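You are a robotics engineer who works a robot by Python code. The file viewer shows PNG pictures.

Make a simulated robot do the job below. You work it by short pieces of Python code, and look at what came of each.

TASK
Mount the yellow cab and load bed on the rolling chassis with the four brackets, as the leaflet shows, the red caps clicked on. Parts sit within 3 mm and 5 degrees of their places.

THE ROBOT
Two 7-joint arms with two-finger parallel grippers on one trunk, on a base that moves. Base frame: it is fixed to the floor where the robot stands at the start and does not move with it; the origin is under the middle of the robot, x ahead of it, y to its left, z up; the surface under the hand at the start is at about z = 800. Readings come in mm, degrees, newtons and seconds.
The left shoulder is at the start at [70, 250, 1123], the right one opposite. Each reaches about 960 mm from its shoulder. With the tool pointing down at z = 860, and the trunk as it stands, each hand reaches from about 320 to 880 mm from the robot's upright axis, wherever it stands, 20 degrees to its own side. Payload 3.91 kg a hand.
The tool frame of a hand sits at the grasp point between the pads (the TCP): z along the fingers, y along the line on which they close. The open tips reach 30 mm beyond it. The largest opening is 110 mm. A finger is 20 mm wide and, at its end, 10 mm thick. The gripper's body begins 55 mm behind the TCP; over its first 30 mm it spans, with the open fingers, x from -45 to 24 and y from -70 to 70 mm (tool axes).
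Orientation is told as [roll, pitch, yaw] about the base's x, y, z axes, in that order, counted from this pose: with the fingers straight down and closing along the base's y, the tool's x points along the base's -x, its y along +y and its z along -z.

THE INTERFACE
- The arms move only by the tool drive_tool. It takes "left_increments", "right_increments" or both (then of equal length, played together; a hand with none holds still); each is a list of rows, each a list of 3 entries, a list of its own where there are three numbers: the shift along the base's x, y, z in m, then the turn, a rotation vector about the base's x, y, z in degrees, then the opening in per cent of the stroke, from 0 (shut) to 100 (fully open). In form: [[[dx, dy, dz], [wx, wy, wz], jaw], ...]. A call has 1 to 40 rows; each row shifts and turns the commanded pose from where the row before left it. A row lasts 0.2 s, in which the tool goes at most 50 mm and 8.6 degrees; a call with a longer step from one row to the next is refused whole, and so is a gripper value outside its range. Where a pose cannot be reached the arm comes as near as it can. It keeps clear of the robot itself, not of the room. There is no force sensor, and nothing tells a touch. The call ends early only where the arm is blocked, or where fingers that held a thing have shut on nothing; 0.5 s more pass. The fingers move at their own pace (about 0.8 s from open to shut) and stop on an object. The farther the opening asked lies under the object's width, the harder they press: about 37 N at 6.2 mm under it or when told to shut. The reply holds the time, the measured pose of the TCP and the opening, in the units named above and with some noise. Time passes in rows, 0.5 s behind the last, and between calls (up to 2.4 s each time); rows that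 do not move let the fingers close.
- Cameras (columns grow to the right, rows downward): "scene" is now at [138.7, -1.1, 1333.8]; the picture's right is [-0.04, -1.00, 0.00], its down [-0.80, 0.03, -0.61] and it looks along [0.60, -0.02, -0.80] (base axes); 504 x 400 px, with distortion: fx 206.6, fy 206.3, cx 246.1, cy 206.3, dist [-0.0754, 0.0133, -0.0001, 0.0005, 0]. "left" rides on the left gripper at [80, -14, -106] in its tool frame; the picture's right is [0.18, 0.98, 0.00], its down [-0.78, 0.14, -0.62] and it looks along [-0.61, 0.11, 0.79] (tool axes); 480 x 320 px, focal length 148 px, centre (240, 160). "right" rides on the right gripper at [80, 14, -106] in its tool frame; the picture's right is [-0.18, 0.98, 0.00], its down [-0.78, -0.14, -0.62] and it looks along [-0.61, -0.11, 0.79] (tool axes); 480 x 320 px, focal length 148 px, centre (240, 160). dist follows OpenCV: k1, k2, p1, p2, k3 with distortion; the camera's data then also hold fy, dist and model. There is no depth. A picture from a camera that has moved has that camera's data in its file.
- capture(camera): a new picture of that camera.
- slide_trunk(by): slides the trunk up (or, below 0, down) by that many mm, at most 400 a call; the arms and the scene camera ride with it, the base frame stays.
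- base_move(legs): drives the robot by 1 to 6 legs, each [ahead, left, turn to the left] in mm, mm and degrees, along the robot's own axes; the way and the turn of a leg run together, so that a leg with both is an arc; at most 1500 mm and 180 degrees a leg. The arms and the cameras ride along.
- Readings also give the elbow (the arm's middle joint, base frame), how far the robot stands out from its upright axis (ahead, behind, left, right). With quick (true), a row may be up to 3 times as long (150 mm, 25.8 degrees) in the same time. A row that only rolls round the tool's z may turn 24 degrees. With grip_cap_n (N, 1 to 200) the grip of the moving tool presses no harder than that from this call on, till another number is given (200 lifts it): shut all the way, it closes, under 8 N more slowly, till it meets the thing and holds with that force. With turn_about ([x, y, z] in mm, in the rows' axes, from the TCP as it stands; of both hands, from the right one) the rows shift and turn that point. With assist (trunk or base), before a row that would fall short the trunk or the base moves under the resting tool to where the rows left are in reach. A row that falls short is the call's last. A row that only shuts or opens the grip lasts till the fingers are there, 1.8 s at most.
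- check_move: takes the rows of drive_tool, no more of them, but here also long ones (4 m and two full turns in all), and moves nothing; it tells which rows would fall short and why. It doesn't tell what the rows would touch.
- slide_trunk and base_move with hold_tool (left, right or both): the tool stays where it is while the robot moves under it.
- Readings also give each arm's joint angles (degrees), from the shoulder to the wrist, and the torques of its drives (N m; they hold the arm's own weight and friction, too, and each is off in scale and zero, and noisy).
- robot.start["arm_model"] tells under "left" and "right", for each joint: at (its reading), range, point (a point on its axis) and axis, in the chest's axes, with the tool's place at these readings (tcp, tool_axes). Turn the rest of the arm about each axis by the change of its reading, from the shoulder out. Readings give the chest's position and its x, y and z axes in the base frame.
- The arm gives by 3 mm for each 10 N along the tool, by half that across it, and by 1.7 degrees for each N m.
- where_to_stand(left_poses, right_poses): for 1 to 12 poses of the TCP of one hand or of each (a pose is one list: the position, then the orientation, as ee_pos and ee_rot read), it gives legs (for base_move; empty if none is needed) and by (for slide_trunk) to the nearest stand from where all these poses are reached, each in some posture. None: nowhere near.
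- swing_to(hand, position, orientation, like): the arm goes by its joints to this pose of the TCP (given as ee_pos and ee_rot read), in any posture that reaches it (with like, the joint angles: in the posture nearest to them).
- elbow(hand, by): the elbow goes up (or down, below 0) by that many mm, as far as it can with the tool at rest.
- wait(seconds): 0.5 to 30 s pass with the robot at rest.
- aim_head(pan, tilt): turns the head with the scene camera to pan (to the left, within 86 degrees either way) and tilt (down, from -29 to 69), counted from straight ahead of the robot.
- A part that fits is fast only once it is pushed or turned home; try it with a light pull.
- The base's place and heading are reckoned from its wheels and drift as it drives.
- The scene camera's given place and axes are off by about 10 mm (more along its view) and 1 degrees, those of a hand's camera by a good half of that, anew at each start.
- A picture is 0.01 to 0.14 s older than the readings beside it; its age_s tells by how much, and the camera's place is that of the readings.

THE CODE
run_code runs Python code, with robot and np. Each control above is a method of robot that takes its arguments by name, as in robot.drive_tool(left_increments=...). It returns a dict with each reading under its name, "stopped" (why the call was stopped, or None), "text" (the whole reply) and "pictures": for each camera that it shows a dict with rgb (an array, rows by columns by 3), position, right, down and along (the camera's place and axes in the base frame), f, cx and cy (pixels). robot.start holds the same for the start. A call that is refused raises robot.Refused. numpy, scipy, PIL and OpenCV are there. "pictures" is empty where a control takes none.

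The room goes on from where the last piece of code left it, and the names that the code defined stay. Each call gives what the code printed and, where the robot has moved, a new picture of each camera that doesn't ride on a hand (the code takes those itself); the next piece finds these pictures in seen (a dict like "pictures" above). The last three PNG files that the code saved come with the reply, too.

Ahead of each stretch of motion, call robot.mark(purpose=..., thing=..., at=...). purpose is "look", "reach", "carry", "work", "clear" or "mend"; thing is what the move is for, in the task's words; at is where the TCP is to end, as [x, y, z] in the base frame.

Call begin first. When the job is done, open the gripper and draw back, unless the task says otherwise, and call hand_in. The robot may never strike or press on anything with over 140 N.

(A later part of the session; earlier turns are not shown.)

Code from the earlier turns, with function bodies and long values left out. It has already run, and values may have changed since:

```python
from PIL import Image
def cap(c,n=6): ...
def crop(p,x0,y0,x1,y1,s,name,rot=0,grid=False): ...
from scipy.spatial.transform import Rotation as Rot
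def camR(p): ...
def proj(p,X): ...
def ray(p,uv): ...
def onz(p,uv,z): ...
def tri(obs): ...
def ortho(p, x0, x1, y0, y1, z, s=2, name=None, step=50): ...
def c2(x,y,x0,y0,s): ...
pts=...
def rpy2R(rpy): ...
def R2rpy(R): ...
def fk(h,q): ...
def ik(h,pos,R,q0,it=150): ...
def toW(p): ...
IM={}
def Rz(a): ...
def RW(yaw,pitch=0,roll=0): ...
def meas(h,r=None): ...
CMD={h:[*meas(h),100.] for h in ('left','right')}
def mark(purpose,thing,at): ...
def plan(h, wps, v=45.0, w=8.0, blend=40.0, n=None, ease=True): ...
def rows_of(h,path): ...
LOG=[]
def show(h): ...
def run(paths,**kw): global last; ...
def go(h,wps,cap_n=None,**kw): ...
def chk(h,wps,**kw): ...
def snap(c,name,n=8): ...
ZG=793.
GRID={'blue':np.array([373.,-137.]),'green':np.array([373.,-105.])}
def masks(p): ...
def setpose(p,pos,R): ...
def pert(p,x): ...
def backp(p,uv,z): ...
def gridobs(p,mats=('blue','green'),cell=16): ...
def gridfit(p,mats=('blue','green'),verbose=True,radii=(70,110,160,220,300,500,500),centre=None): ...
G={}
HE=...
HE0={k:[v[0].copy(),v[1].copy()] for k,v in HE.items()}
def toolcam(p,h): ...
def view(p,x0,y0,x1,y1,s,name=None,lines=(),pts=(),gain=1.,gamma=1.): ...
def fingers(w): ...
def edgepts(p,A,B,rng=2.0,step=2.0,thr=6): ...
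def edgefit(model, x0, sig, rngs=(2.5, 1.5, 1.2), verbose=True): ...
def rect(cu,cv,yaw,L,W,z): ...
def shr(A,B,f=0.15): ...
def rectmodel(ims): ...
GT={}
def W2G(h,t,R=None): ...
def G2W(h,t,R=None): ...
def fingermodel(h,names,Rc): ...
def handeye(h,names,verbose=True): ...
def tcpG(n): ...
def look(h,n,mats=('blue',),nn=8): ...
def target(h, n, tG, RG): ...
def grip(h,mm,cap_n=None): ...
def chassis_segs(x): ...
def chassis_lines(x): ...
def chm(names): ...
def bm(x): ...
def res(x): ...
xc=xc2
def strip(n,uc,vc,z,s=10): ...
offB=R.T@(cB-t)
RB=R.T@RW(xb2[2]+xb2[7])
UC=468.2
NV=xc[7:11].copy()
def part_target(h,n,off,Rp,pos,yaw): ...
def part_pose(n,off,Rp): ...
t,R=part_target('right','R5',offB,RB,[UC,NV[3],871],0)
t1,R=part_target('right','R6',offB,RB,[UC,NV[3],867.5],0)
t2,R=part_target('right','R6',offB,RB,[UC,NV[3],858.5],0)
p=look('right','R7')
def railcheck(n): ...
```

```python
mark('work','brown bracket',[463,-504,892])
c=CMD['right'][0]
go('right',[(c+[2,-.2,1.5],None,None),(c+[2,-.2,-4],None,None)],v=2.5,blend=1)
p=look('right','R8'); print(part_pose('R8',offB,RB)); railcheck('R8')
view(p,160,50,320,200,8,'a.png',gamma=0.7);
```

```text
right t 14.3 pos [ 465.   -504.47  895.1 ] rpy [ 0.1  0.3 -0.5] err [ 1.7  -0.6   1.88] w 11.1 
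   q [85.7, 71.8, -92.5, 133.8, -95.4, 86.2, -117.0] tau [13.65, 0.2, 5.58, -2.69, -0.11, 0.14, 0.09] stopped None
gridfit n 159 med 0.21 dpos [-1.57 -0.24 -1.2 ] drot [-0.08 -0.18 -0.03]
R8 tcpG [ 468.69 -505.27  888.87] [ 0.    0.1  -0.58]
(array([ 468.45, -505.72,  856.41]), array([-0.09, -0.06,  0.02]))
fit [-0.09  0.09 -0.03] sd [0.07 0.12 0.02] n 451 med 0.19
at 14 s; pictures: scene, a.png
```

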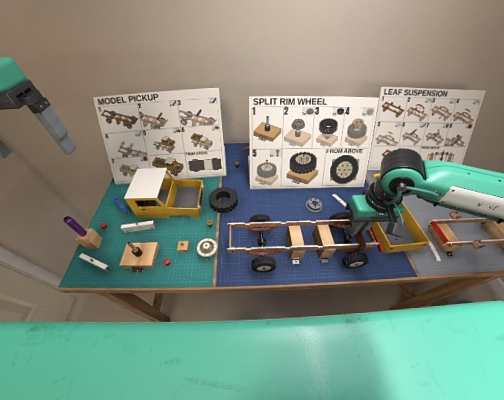

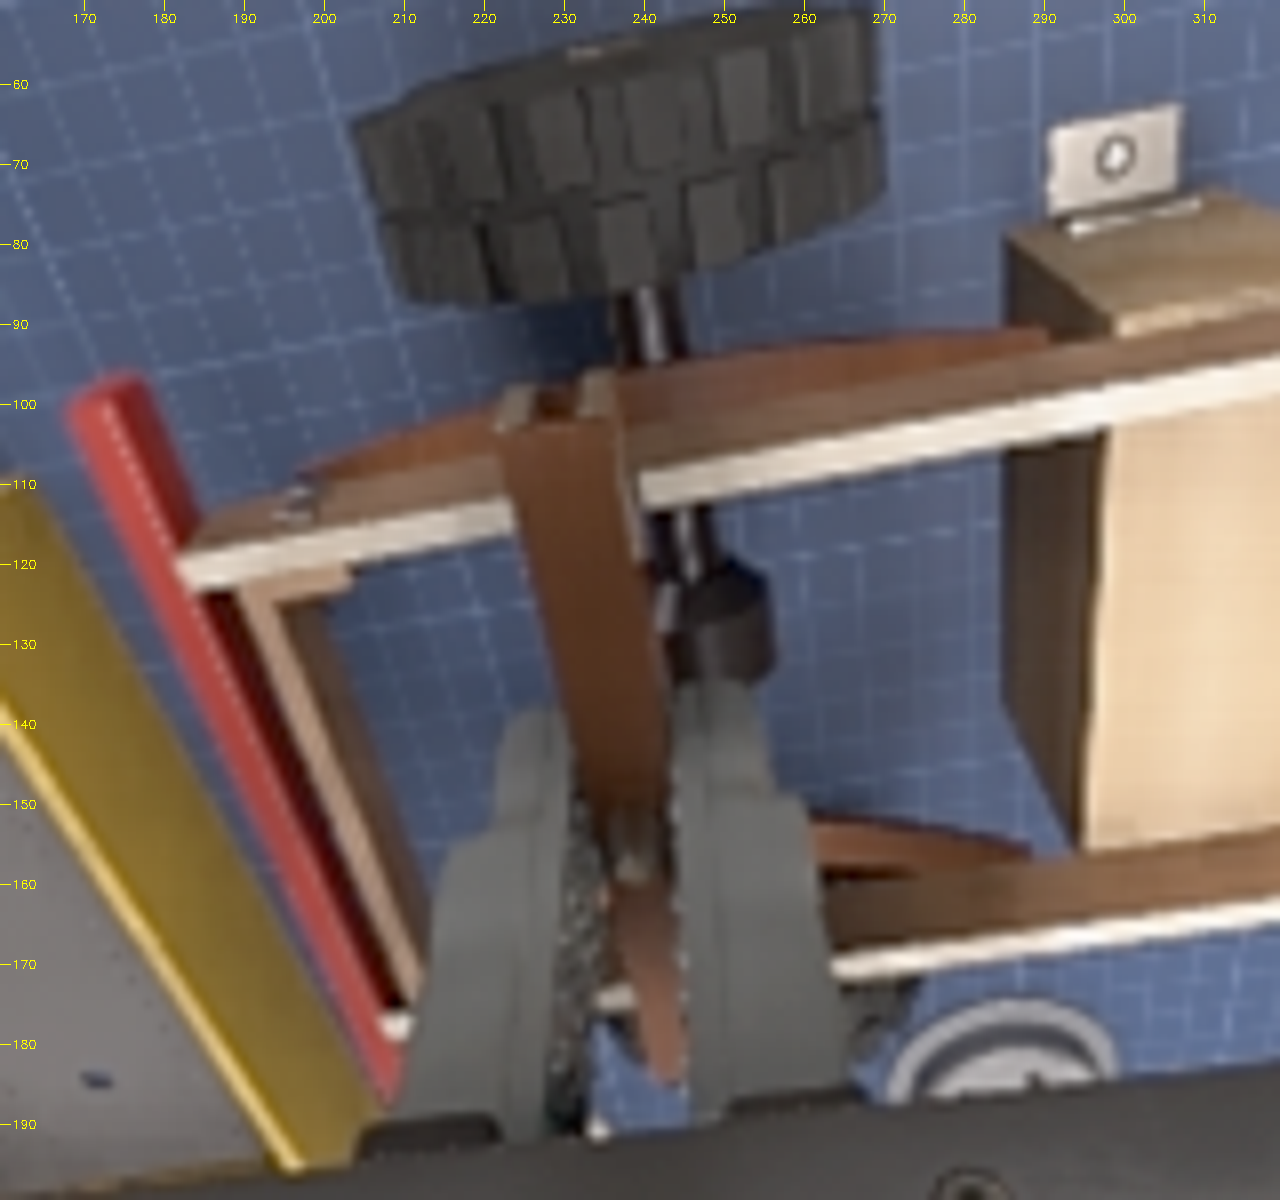

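```python
c=CMD['right'][0]
go('right',[(c+[0,0,-5],None,None)],v=4)
p=look('right','R9'); print(part_pose('R9',offB,RB)); railcheck('R9')
Image.fromarray(np.hstack([view(G[n],215,88,255,190,10,gamma=0.7) for n in ('R5','R8','R9')])).save('a.png')
def force(h,ra,rb):
    q=rb[h+'_joint angles']; p,R,pts,axs=fk(h,q); J=np.cross(axs,p-pts)/1000
    dt=np.array(rb[h+'_joint torques'])-np.array(ra[h+'_joint torques']); return np.linalg.lstsq(J,dt,rcond=None)[0]
print(force('right',LOG[-4],LOG[-3]),force('right',LOG[-4],LOG[-2]),force('right',LOG[-4],LOG[-1]))
```

```text
right t 15.1 pos [ 464.99 -505.29  891.2 ] rpy [ 0.   0.4 -0.6] err [ 1.69 -1.43  2.98] w 11.1 
   q [85.4, 71.6, -92.6, 133.6, -95.7, 86.1, -116.9] tau [11.71, -0.85, 4.16, -3.47, -0.55, -0.47, 0.1] stopped None
gridfit n 159 med 0.216 dpos [-1.28  0.38  0.46] drot [-0.01 -0.15  0.03]
R9 tcpG [ 468.93 -505.28  886.58] [-0.03  0.23 -0.62]
(array([ 468.62, -505.74,  854.11]), array([-0.13,  0.06, -0.02]))
fit [-0.06  0.07 -0.02] sd [0.07 0.11 0.02] n 452 med 0.18
[ 0.    1.29 -4.22] [ 1.56 -1.12 -1.22] [ 4.82  1.21 -9.06]
at 15 s; pictures: scene, a.png
```

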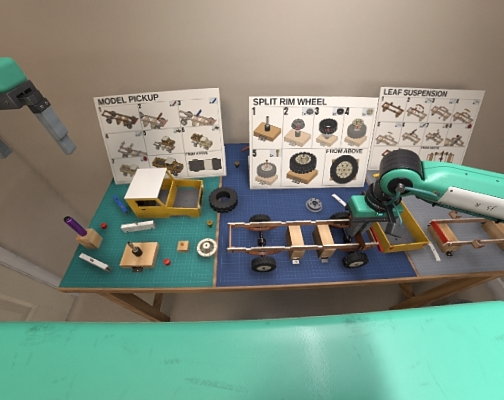

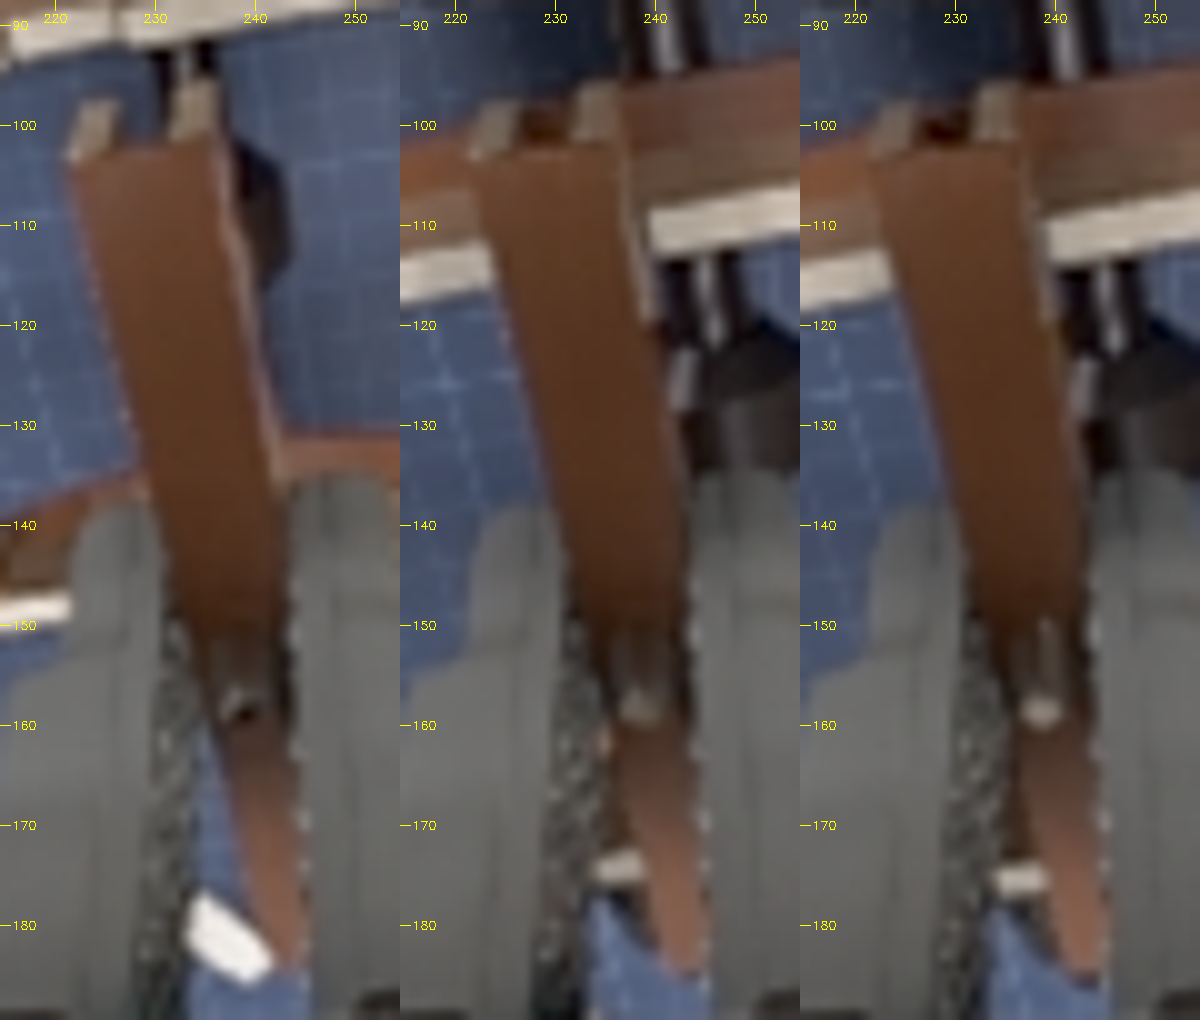

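```python
c=CMD['right'][0]
go('right',[(c+[0,0,-3.5],None,None)],v=4)
p=look('right','R10'); print(part_pose('R10',offB,RB)); railcheck('R10')
Image.fromarray(np.hstack([view(G[n],215,88,255,190,10,gamma=0.7) for n in ('R5','R9','R10')])).save('a.png')
print(force('right',LOG[-5],LOG[-1]))
for n in ('L0','L1'):
    p=dict(IM[n]); p['cx'],p['cy']=239.5,159.5; IM[n]=p
o=np.vstack([gridobs(G[n],('green',)) for n in ('R1','R2','R3','R4')]); print(o[o[:,2]==1][:,[7,8,6,4]][np.argsort(o[o[:,2]==1][:,8])])
```

```text
right t 15.8 pos [ 464.99 -505.29  891.1 ] rpy [ 0.   0.4 -0.6] err [ 1.69 -1.43  6.38] w 11.1 
   q [85.3, 71.6, -92.5, 133.5, -95.7, 86.0, -117.1] tau [8.03, -0.02, 0.39, -2.77, -0.35, 0.08, 0.06] stopped None
gridfit n 160 med 0.217 dpos [-1.34  0.46  0.51] drot [-0.05 -0.17  0.05]
R10 tcpG [ 468.9  -505.24  886.56] [-0.07  0.21 -0.6 ]
(array([ 468.6 , -505.72,  854.1 ]), array([-0.17,  0.04,  0.  ]))
fit [-0.08  0.07 -0.02] sd [0.07 0.12 0.02] n 450 med 0.19
[  0.95  -0.54 -17.82]
Traceback (most recent call last):
  File "code28", line 9, in <module>
    o=np.vstack([gridobs(G[n],('green',)) for n in ('R1','R2','R3','R4')]); print(o[o[:,2]==1][:,[7,8,6,4]][np.argsort(o[o[:,2]==1][:,8])])
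ValueError: all the input array dimensions except for the concatenation axis must match exactly, but along dimension 1, the array at index 0 has size 9 and the array at index 3 has size 0
at 16 s; pictures: scene, a.png
```

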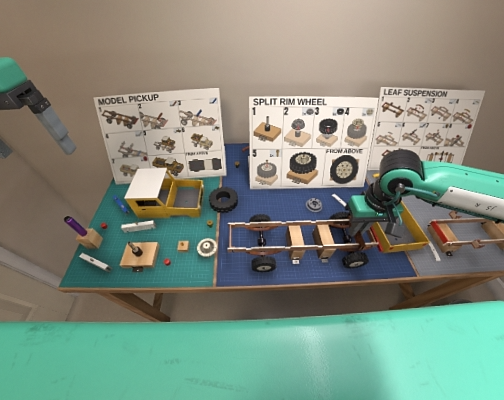

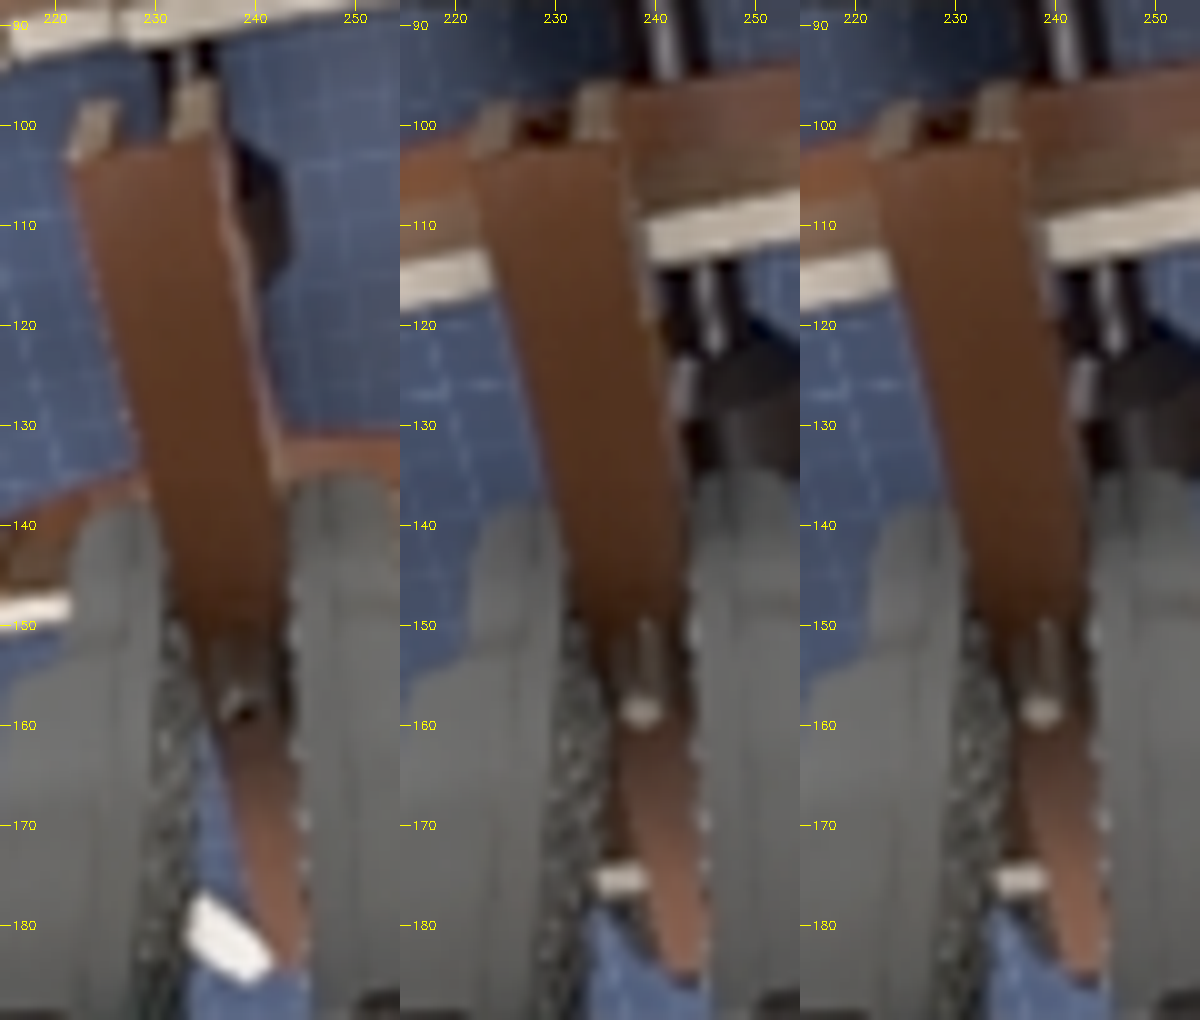

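```python
c=CMD['right'][0]
go('right',[(c+[0,0,7.8],None,None)],v=6)
p=look('right','R11'); print(part_pose('R11',offB,RB)); railcheck('R11')
Image.fromarray(np.hstack([view(G[n],215,88,255,190,10,gamma=0.7) for n in ('R5','R10','R11')])).save('a.png')
print(force('right',LOG[-6],LOG[-1]))
o=np.vstack([gridobs(G[n],('green',)).reshape(-1,9) for n in ('R1','R2','R3')]); o=o[o[:,2]==1]; print(o[:,[7,8,6,4]][np.argsort(o[:,8])])
```

```text
right t 16.6 pos [ 464.96 -505.39  891.2 ] rpy [ 0.1  0.4 -0.5] err [ 1.66 -1.52 -1.32] w 11.1 
   q [85.3, 71.8, -92.3, 133.7, -95.5, 86.0, -117.1] tau [14.11, 1.68, 6.52, -2.05, -0.26, 0.5, 0.1] stopped None
gridfit n 160 med 0.222 dpos [-1.28  0.33  0.45] drot [-0.01 -0.17  0.04]
R11 tcpG [ 468.93 -505.39  886.59] [ 0.07  0.21 -0.51]
(array([ 468.63, -505.8 ,  854.12]), array([-0.03,  0.05,  0.1 ]))
fit [-0.05  0.07 -0.02] sd [0.07 0.12 0.02] n 454 med 0.18
[-1.19 -4.    3.17]
[[ 751.66 -111.69    3.37    0.3 ]
 [ 581.2   -92.87   -2.18    0.22]
 [ 502.62  -92.07   -1.19    0.33]
 [ 592.52  -92.01   -1.5     0.37]
 [ 522.86  -91.86   -1.26    0.25]
 [ 747.61  -91.57   -1.49    0.4 ]
 [ 577.29  -85.56   -1.36    0.29]
 [ 719.22  -81.75   -1.62    0.29]
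 [ 691.43  -76.09   -1.36    0.48]
 [ 607.46  -74.8    -1.11    0.36]
 [ 741.88  -67.59   -1.36    0.22]
 [ 557.27  -60.15   -1.82    0.44]
 [ 530.37  -60.03   -1.64    0.44]
 [ 508.18  -59.94   -1.96    0.48]
 [ 740.58  -59.89   -1.7     0.51]
 [ 513.71  -27.75   -2.03    0.38]
 [ 536.14  -26.41   -1.86    0.41]
 [ 562.28  -25.28   -1.9     0.4 ]
 [ 519.23    4.41   -2.2     0.39]
 [ 541.9     7.19   -2.24    0.45]
 [ 565.56    9.38   -2.34    0.36]
 [ 524.75   36.56   -2.37    0.4 ]
 [ 547.66   40.76   -2.32    0.45]
 [ 568.4    43.32   -2.03    0.33]
 [ 529.33   67.44   -1.25    0.34]
 [ 554.74   68.69   -1.39    0.41]
 [ 567.74  143.54   -2.03    0.28]
 [ 569.13  174.08   -2.57    0.33]
 [ 554.95  200.44   -2.      0.46]
 [ 574.29  207.01   -1.94    0.36]
 [ 558.27  226.18   -1.47    0.45]
 [ 581.88  241.88   -1.61    0.38]
 [ 613.03  259.94   -1.76    0.32]
 [ 713.48  271.77   -1.97    0.3 ]
 [ 643.64  273.47   -2.05    0.38]
 [ 587.6   274.74   -2.      0.4 ]
 [ 614.31  284.95   -2.38    0.41]
 [ 677.53  286.25   -2.39    0.36]
 [ 566.86  287.02   -2.38    0.47]]
at 17 s; pictures: scene, a.png
```

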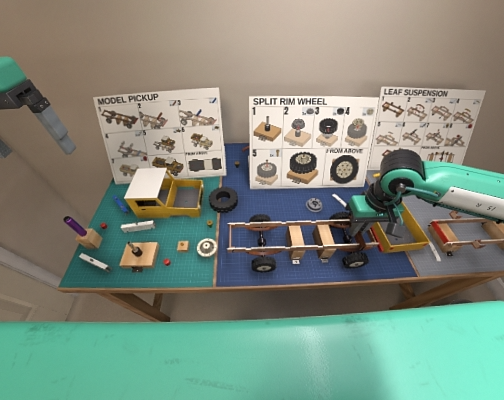

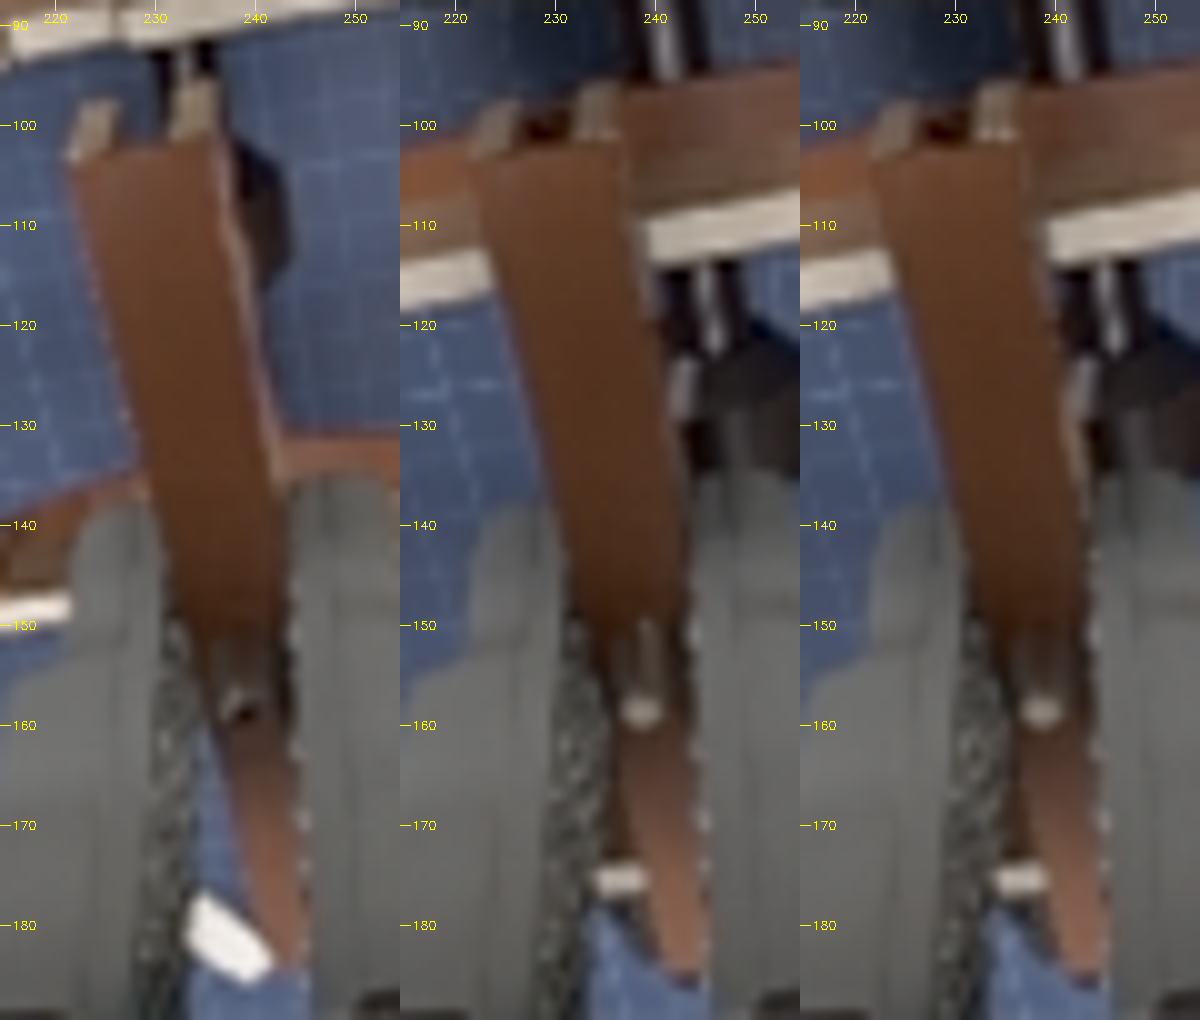

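```python
GRID['green']=np.array([373.,-107.])
IM['L1']['cam']='left'
p=pert(IM['L1'],np.array([-3,8,0,0,0,0.]))
G['L1']=gridfit(p,centre=(470,-40))
p=pert(IM['L0'],np.array([-3,4,0,0,0,0.]))
G['L0']=gridfit(p,centre=(470,60))
for n in ('R0','R1','R2'): G[n]=gridfit(G[n],radii=(900,900))
Image.fromarray(np.vstack([ortho(G[n],340,720,-260,320,ZG,1.6) for n in ('L1','L0')])).save('a.png')
Image.fromarray(np.vstack([ortho(G[n],340,720,-260,320,ZG,1.6) for n in ('R0','R1')])).save('b.png')
view(G['L1'],0,0,130,90,10,'c.png',lines=chassis_lines(xc));
```

```text
gridfit n 116 med 0.297 dpos [ 0.51 -8.08 -4.04] drot [ 0.45 -0.14 -0.02]
gridfit n 94 med 0.261 dpos [-4.   -5.01 -2.94] drot [ 0.45 -0.28 -0.22]
gridfit n 144 med 0.276 dpos [ 0.43  0.17 -0.11] drot [-0.02  0.05  0.  ]
gridfit n 154 med 0.26 dpos [-0.42 -0.05 -0.04] drot [ 0.   -0.04  0.05]
gridfit n 164 med 0.128 dpos [ 0.02  0.32 -0.25] drot [-0.06 -0.   -0.01]
at 17 s; pictures: a.png, b.png, c.png
```

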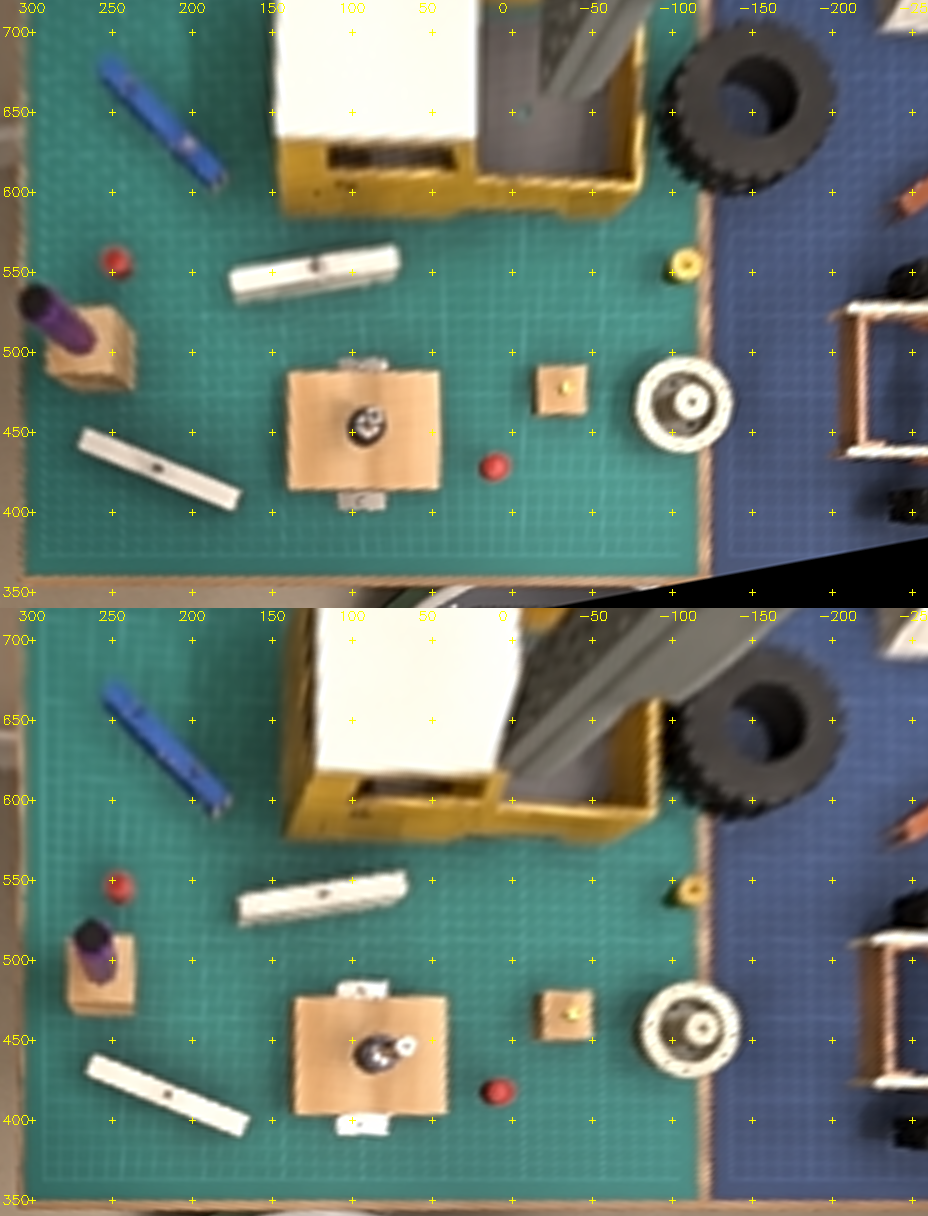

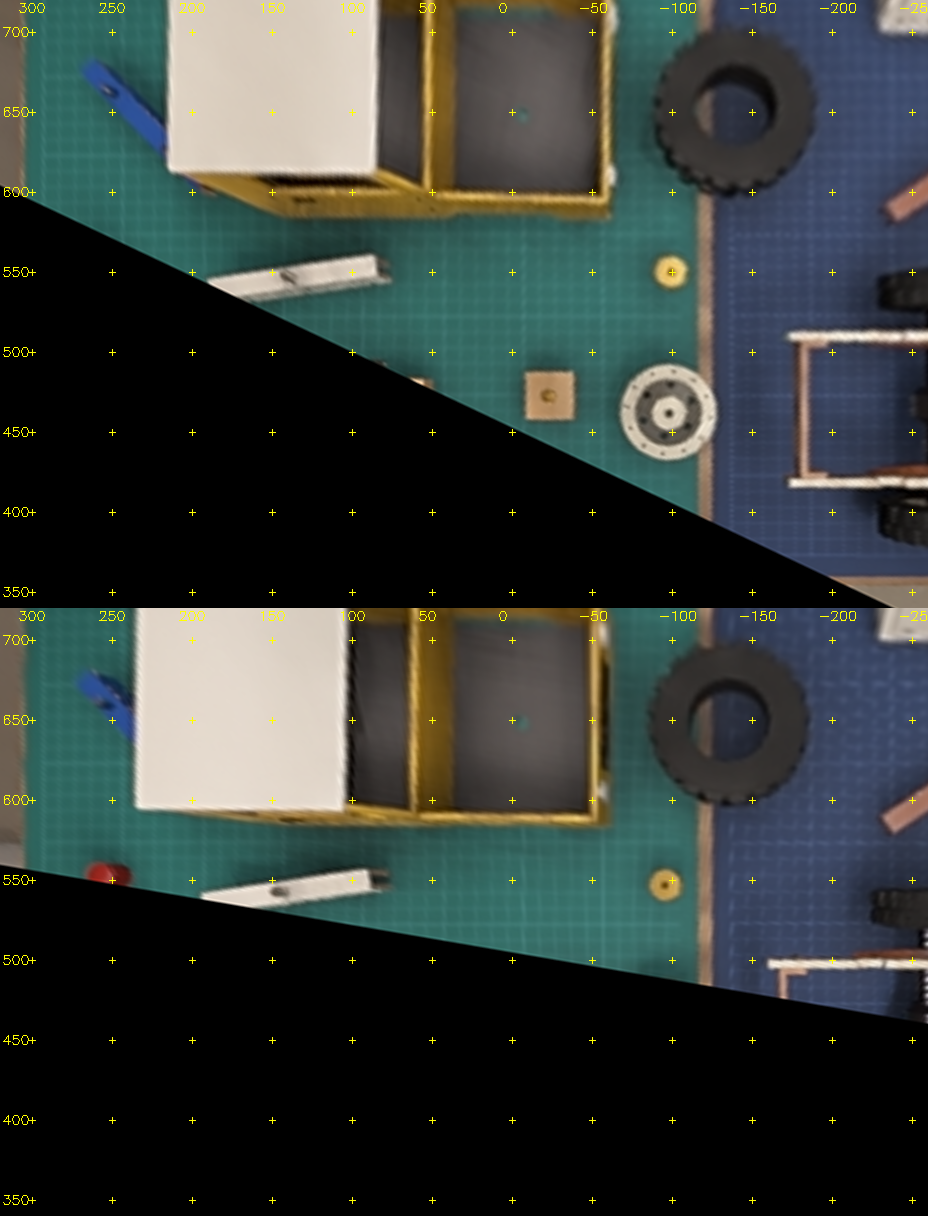

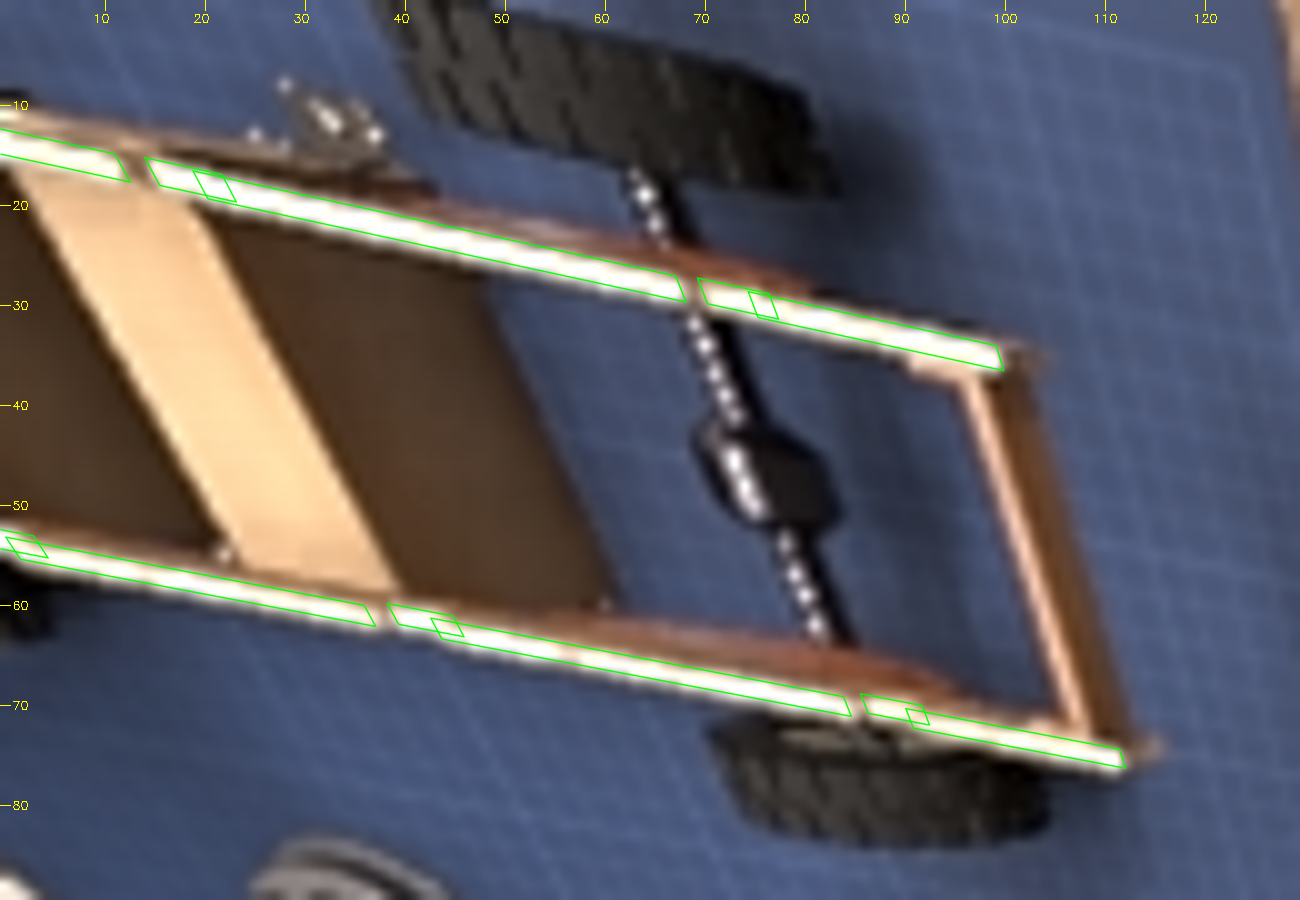

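```python
G['L0']=gridfit(pert(G['L0'],np.array([10,0,0,0,0,0.])),radii=(900,900))
for k in ('roof_rn','roof_fn','roof_rf','hood_fn','leaf_bl'):
    print(k,*tri([(G['L0'],pts[k][1][1]),(G['R0'],pts[k][2][1])]))
print('screwdriver',*tri([(G['L0'],pts['screwdriver'][1][1]),(G['L1'],c2(1120,433,0,0,4))]))
print('spindle',*tri([(G['L0'],c2(414,402,130,20,8)),(G['L1'],c2(872,281,0,0,4))]))
xroof=edgefit(rectmodel([G[n] for n in ('R0','R1','L1')]),[652,97,-1.5,130,93,901],[3,3,2,3,3,4])
xbl=edgefit(rectmodel([G[n] for n in ('L0','L1')]),[632,214.5,42.7,98,12.2,810],[3,3,2,.3,.2,.3])
pt=toolcam(IM['R3'],'right')
for uv in ((430,606),(1012,543),(1076,640),(375,708)):
    d=ray(pt,c2(*uv,0,0,3)); print(uv,pt['position']+d*(-55-pt['position'][2])/d[2],pt['position']+d*(24-pt['position'][0])/d[0])
t,R=G['L1']['tcp']; print(R.T@(G['L1']['position']-t)); Rc=camR(G['L1'])@R
print(Rot.from_matrix(Rc.T@HE0['left'][1]).as_rotvec(degrees=True))
fm=fingermodel('left',['L1'],Rc)
xf=edgefit(fm,[82,-14,-106,0,9.35,13.6],[4,4,4,0.3,.1,.1],rngs=(4,3,2,1.2))
view(fm(xf)[0][0],150,110,330,185,8,'a.png',lines=[s[1:] for s in fm(xf)],gamma=0.7)
view(IM['S1'],180,30,270,135,10,'b.png');
```

```text
gridfit n 94 med 0.262 dpos [-0.04  0.02 -0.02] drot [-0. -0.  0.]
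roof_rn [584.86 145.33 892.33] [array([-0., -0.]), array([0. , 0.1])]
roof_fn [586.79  51.97 878.93] [array([-0.2, -0.5]), array([0.3, 0.7])]
roof_rf [711.91 143.13 895.32] [array([-0. , -0.3]), array([0.2, 0.4])]
hood_fn [580.69 -60.57 835.54] [array([-0.6, -1. ]), array([0.8, 1.3])]
leaf_bl [742.94 278.21 796.46] [array([-0. , -0.1]), array([0. , 0.1])]
screwdriver [494.48 254.35 917.24] [array([ 0.1, -0.8]), array([-0.3,  0.6])]
spindle [447.26  94.98 877.12] [array([-0. , -0.5]), array([-0.1,  0.5])]
fit [649.48  94.86  -0.61 132.96 100.18 893.06] sd [0.38 0.19 0.18 0.7  0.22 0.33] n 201 med 0.38
fit [637.75 217.34  44.11  97.92  12.3  809.97] sd [0.39 0.35 0.65 0.3  0.21 0.3 ] n 46 med 0.57
(430, 606) [ 23.13 -53.72 -55.  ] [ 24.   -52.76 -55.74]
(1012, 543) [ 22.52  54.51 -55.  ] [ 24.    53.59 -56.24]
(1076, 640) [-10.69  74.53 -55.  ] [ 24.    53.05 -74.14]
(375, 708) [-13.66 -91.95 -55.  ] [ 24.   -51.35 -75.16]
[  81.48  -14.11 -102.29]
[-0.38 -0.23  0.07]
fit [  85.88   -7.42 -115.14    1.84    9.34   13.64] sd [0.2  1.55 1.28 0.67 0.09 0.09] n 66 med 0.78
at 17 s; pictures: a.png, b.png
```

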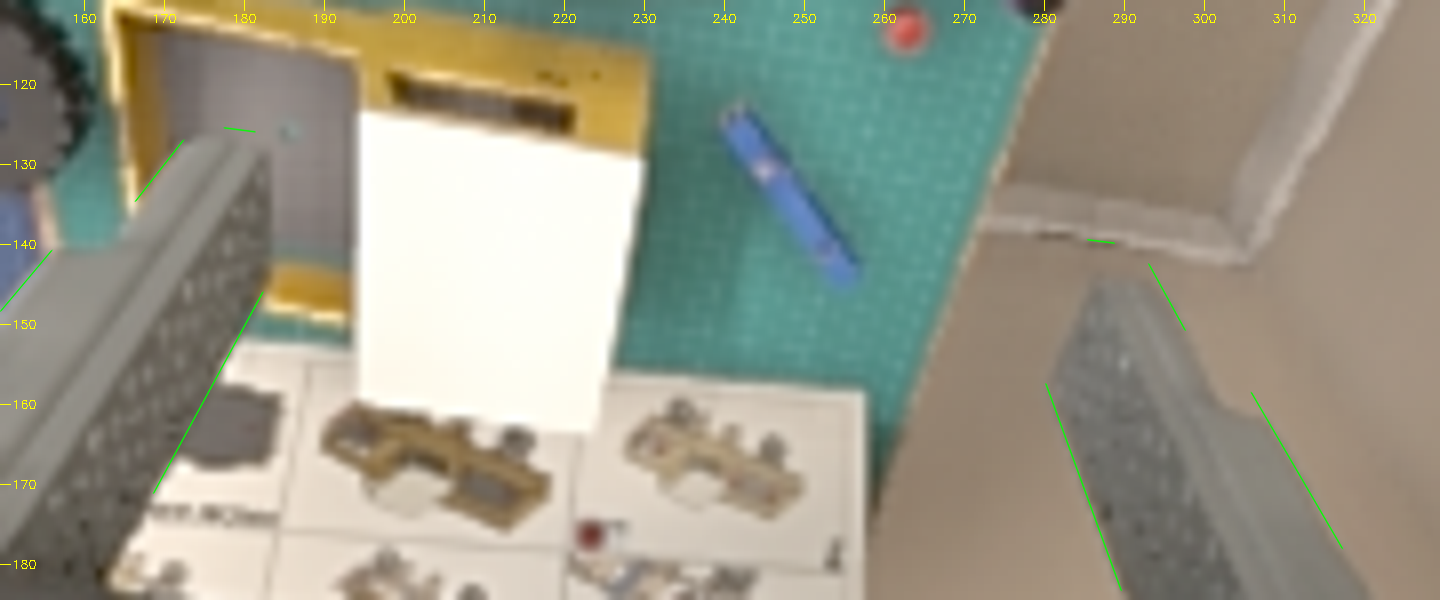

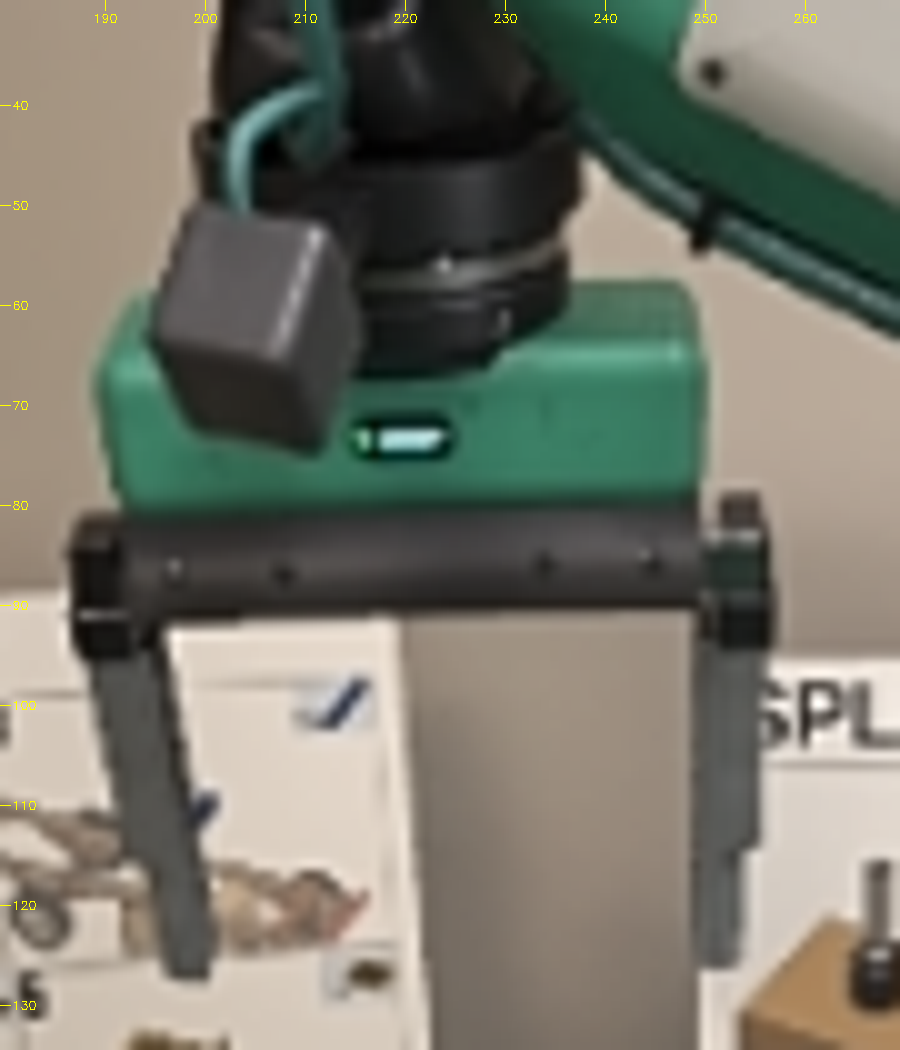

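```python
mark('clear','brown bracket',[463,-504,892])
c=CMD['right'][0]
run({'right':[(c+[0,0,-1],CMD['right'][1],26/1.1)]*2})
CMD['left'][0],CMD['left'][1]=meas('left')
mark('reach','blue bracket',[634,217,831])
c=CMD['right'][0]
pr=plan('right',[(c+[0,0,70],None,30),([510,-705,990],0,40)],blend=40)
pl=plan('left',[([600,212,990],RW(32),65)],n=len(pr))
run({'left':pl,'right':pr})
handeye('right',['R1','R2','R3','R4','R5','R6','R7','R9'])
GT['left']=GT['right']; t,R=W2G('left',*G['L1']['tcp']); HE['left']=[R.T@(G['L1']['position']-t),camR(G['L1'])@R]; print(HE['left'][0])
p=look('left','L2',('green','blue')); q=look('right','R12')
view(p,0,0,480,260,3,'a.png'); ortho(p,400,760,-130,320,ZG,3,'b.png'); view(q,0,0,480,220,3,'c.png',lines=chassis_lines(xc));
```

```text
right t 17.1 pos [ 464.98 -505.7   890.7 ] rpy [ 0.2  0.4 -0.4] err [ 1.68 -1.84 -0.82] w 26.4 
   q [85.2, 71.7, -92.3, 133.7, -95.6, 86.0, -117.2] tau [13.58, 0.21, 5.75, -1.62, -0.1, -0.01, 0.07] stopped None
left t 19.9 pos [598.59 211.87 990.4 ] rpy [-0.1  0.  32. ] err [-1.41 -0.13  0.4 ] w 64.2 
   q [99.1, 68.5, -92.2, 105.2, 94.8, -95.0, 68.7] tau [18.12, -2.57, 10.68, -0.14, 0.26, -0.16, -0.03] stopped None
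right t 19.9 pos [ 511.95 -705.82  990.6 ] rpy [ 0.2 -0.1  0.2] err [ 1.95 -0.82  0.6 ] w 40.5 
   q [90.9, 86.9, -81.5, 112.5, -86.2, 98.5, -154.1] tau [11.62, -0.6, 7.03, -3.11, 0.03, 0.03, 0.11] stopped None
right x [ 6.06  1.1  -2.08  0.17 -0.24 -0.48  5.29 -1.06 -5.44 -0.01 -0.02 -0.05]
[[ 1.04 -0.21  0.47  0.9  -0.88 -0.3 ]
 [-0.1   0.85 -0.71  0.36 -0.55 -0.06]
 [-0.81 -2.41 -0.8  -0.03  0.3   0.14]
 [-0.74  0.28  1.71 -0.26 -0.22  0.62]
 [-0.07 -0.06 -0.89 -0.75  0.14 -0.21]
 [-1.09  1.28  1.08 -0.55  0.06  0.12]
 [ 0.53  2.37  0.16 -0.01  0.45  0.12]
 [ 1.68 -1.73 -1.1   0.13  0.81 -0.16]]
[  86.9   -13.25 -107.83]
gridfit n 112 med 0.176 dpos [-1.41  0.45  1.09] drot [-0.01 -0.08  0.05]
L2 tcpG [602.86 211.28 986.09] [-0.17 -0.08 32.  ]
gridfit n 105 med 0.186 dpos [0.8  0.91 0.11] drot [-0.01  0.11  0.03]
R12 tcpG [ 517.38 -705.88  985.18] [ 0.18 -0.01  0.19]
at 20 s; pictures: scene, a.png, b.png, c.png
```

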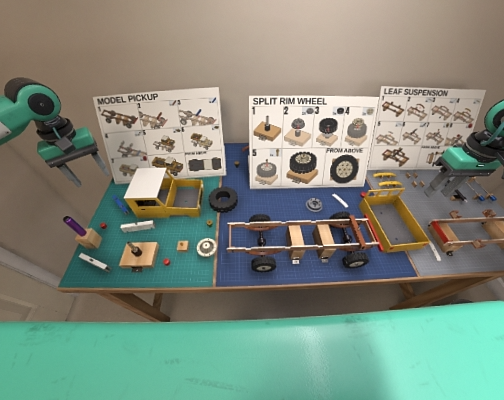

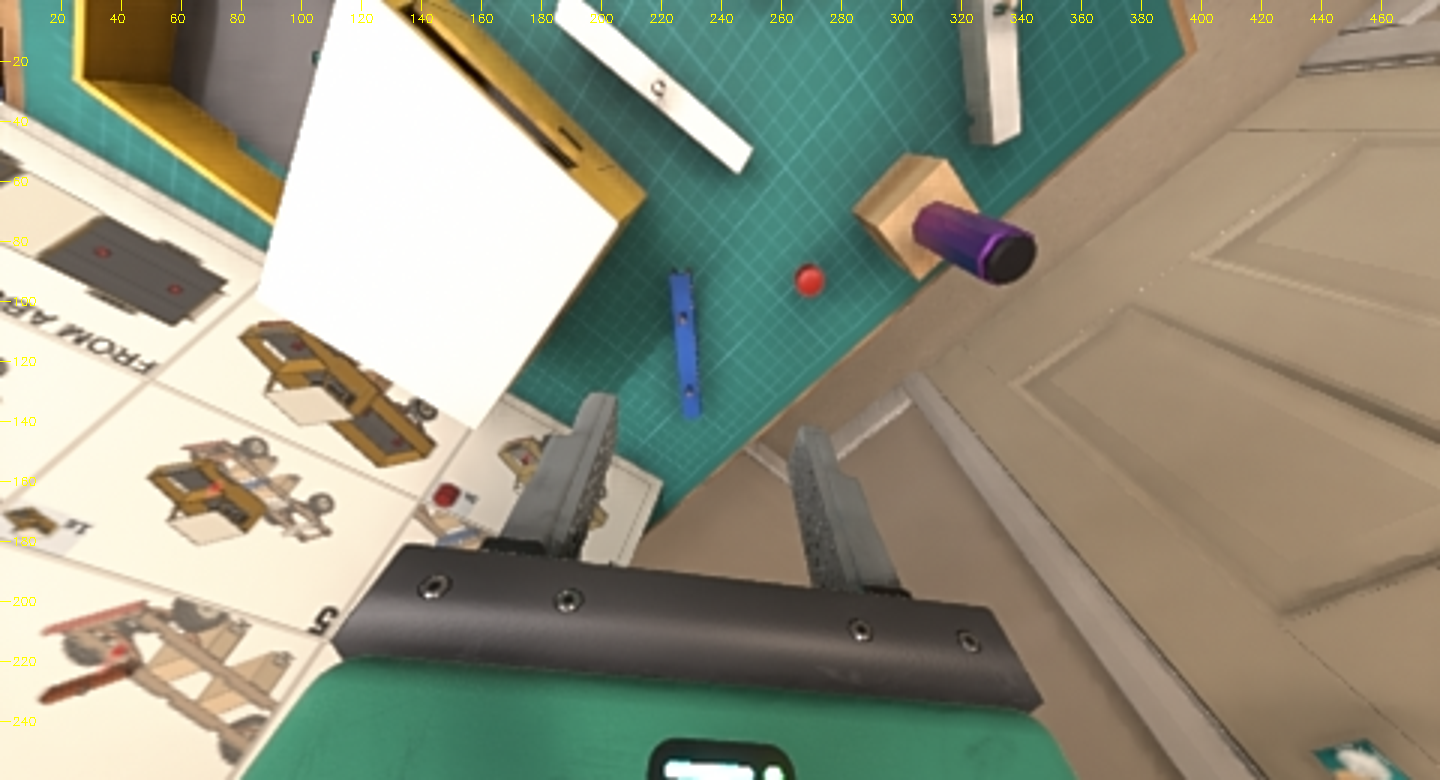

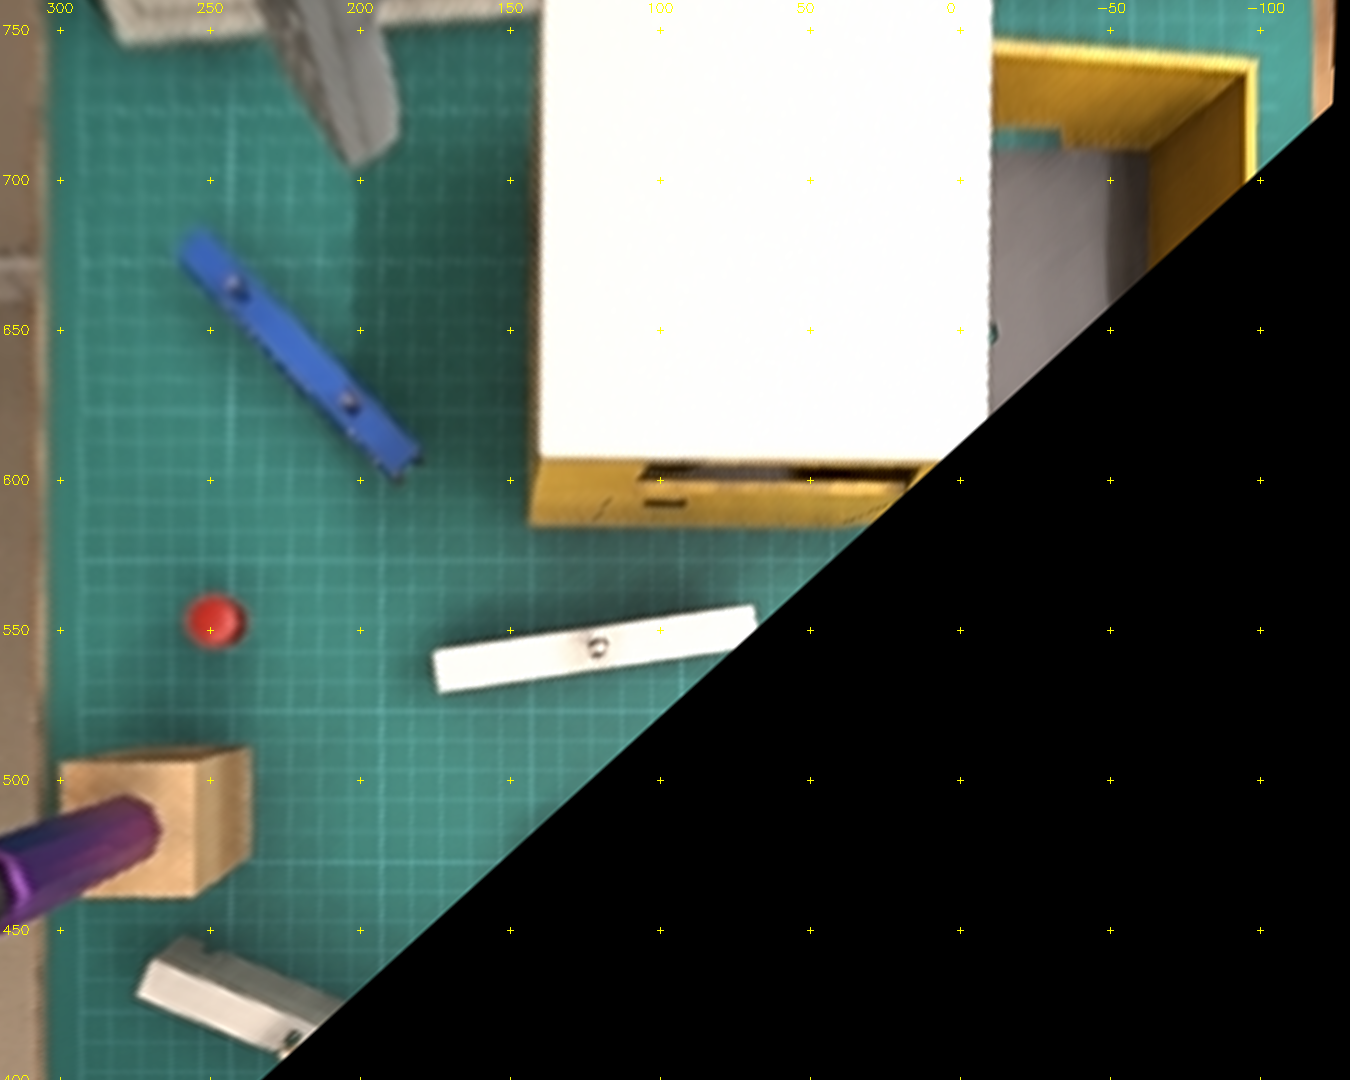

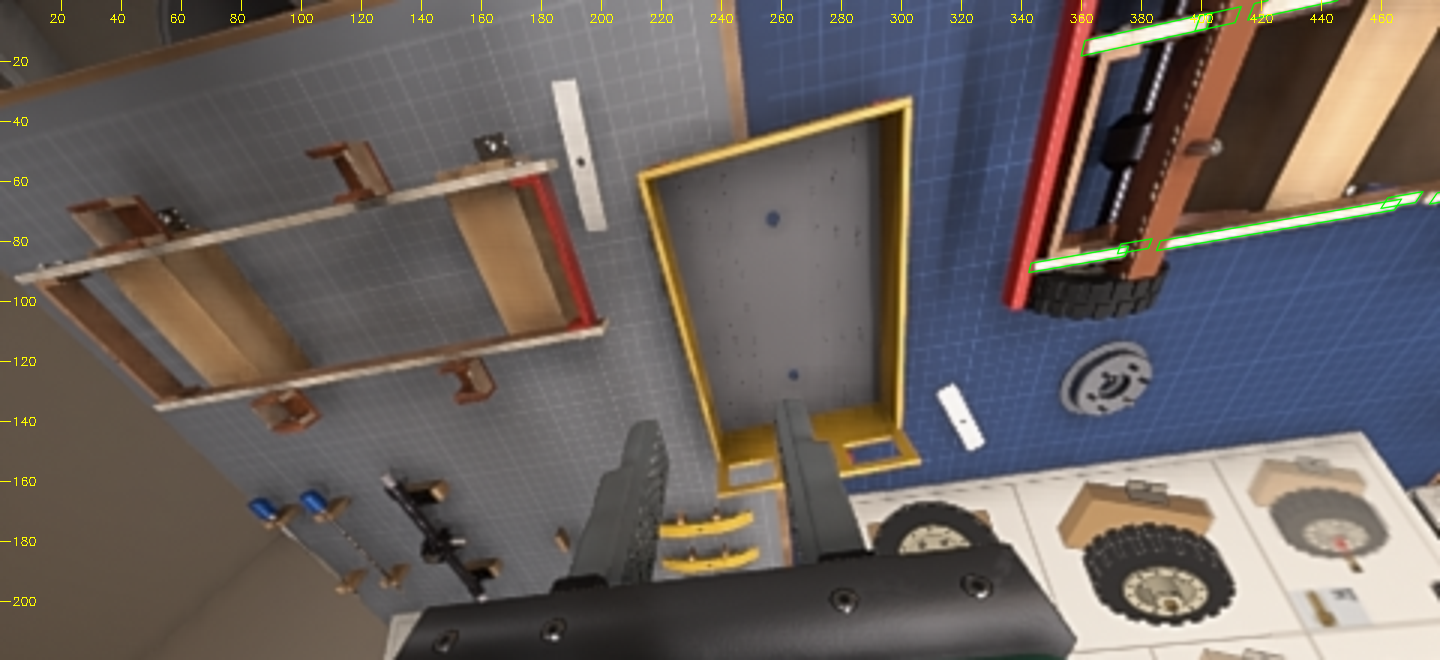

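```python
handeye('left',['L1','L2'])
fm=fingermodel('left',['L1','L2'],HE['left'][1])
xf=edgefit(fm,[85,-13,-108,0,9.35,13.6],[4,4,4,0.3,.1,.1],rngs=(2,1.5,1.2))
Image.fromarray(np.vstack([view(fm(xf)[8*i][0],150,120,330,175,8,lines=[s[1:] for s in fm(xf)[8*i:8*i+8]],gamma=0.9) for i in range(2)])).save('a.png')
xbl=edgefit(rectmodel([G[n] for n in ('L1','L2')]),xbl,[3,3,2,.3,.2,1])
view(G['L2'],200,80,280,150,14,'b.png',lines=[rect(*xbl)]);
```

```text
left x [ 2.43  1.51  0.23 -0.34 -0.23 -0.29 -1.3  -3.3  -2.68  0.01 -0.02 -0.35]
[[-0.26 -0.63  0.65 -0.25 -0.19  0.16]
 [ 0.17  0.42 -0.39 -0.02  0.3  -0.26]]
fit [  85.18  -11.95 -107.55    0.2     9.43   13.73] sd [0.11 0.25 0.33 0.12 0.1  0.09] n 130 med 0.53
fit [636.95 217.02  43.95  97.76  12.29 810.62] sd [0.43 0.3  0.43 0.32 0.17 0.99] n 61 med 0.41
at 20 s; pictures: a.png, b.png
```

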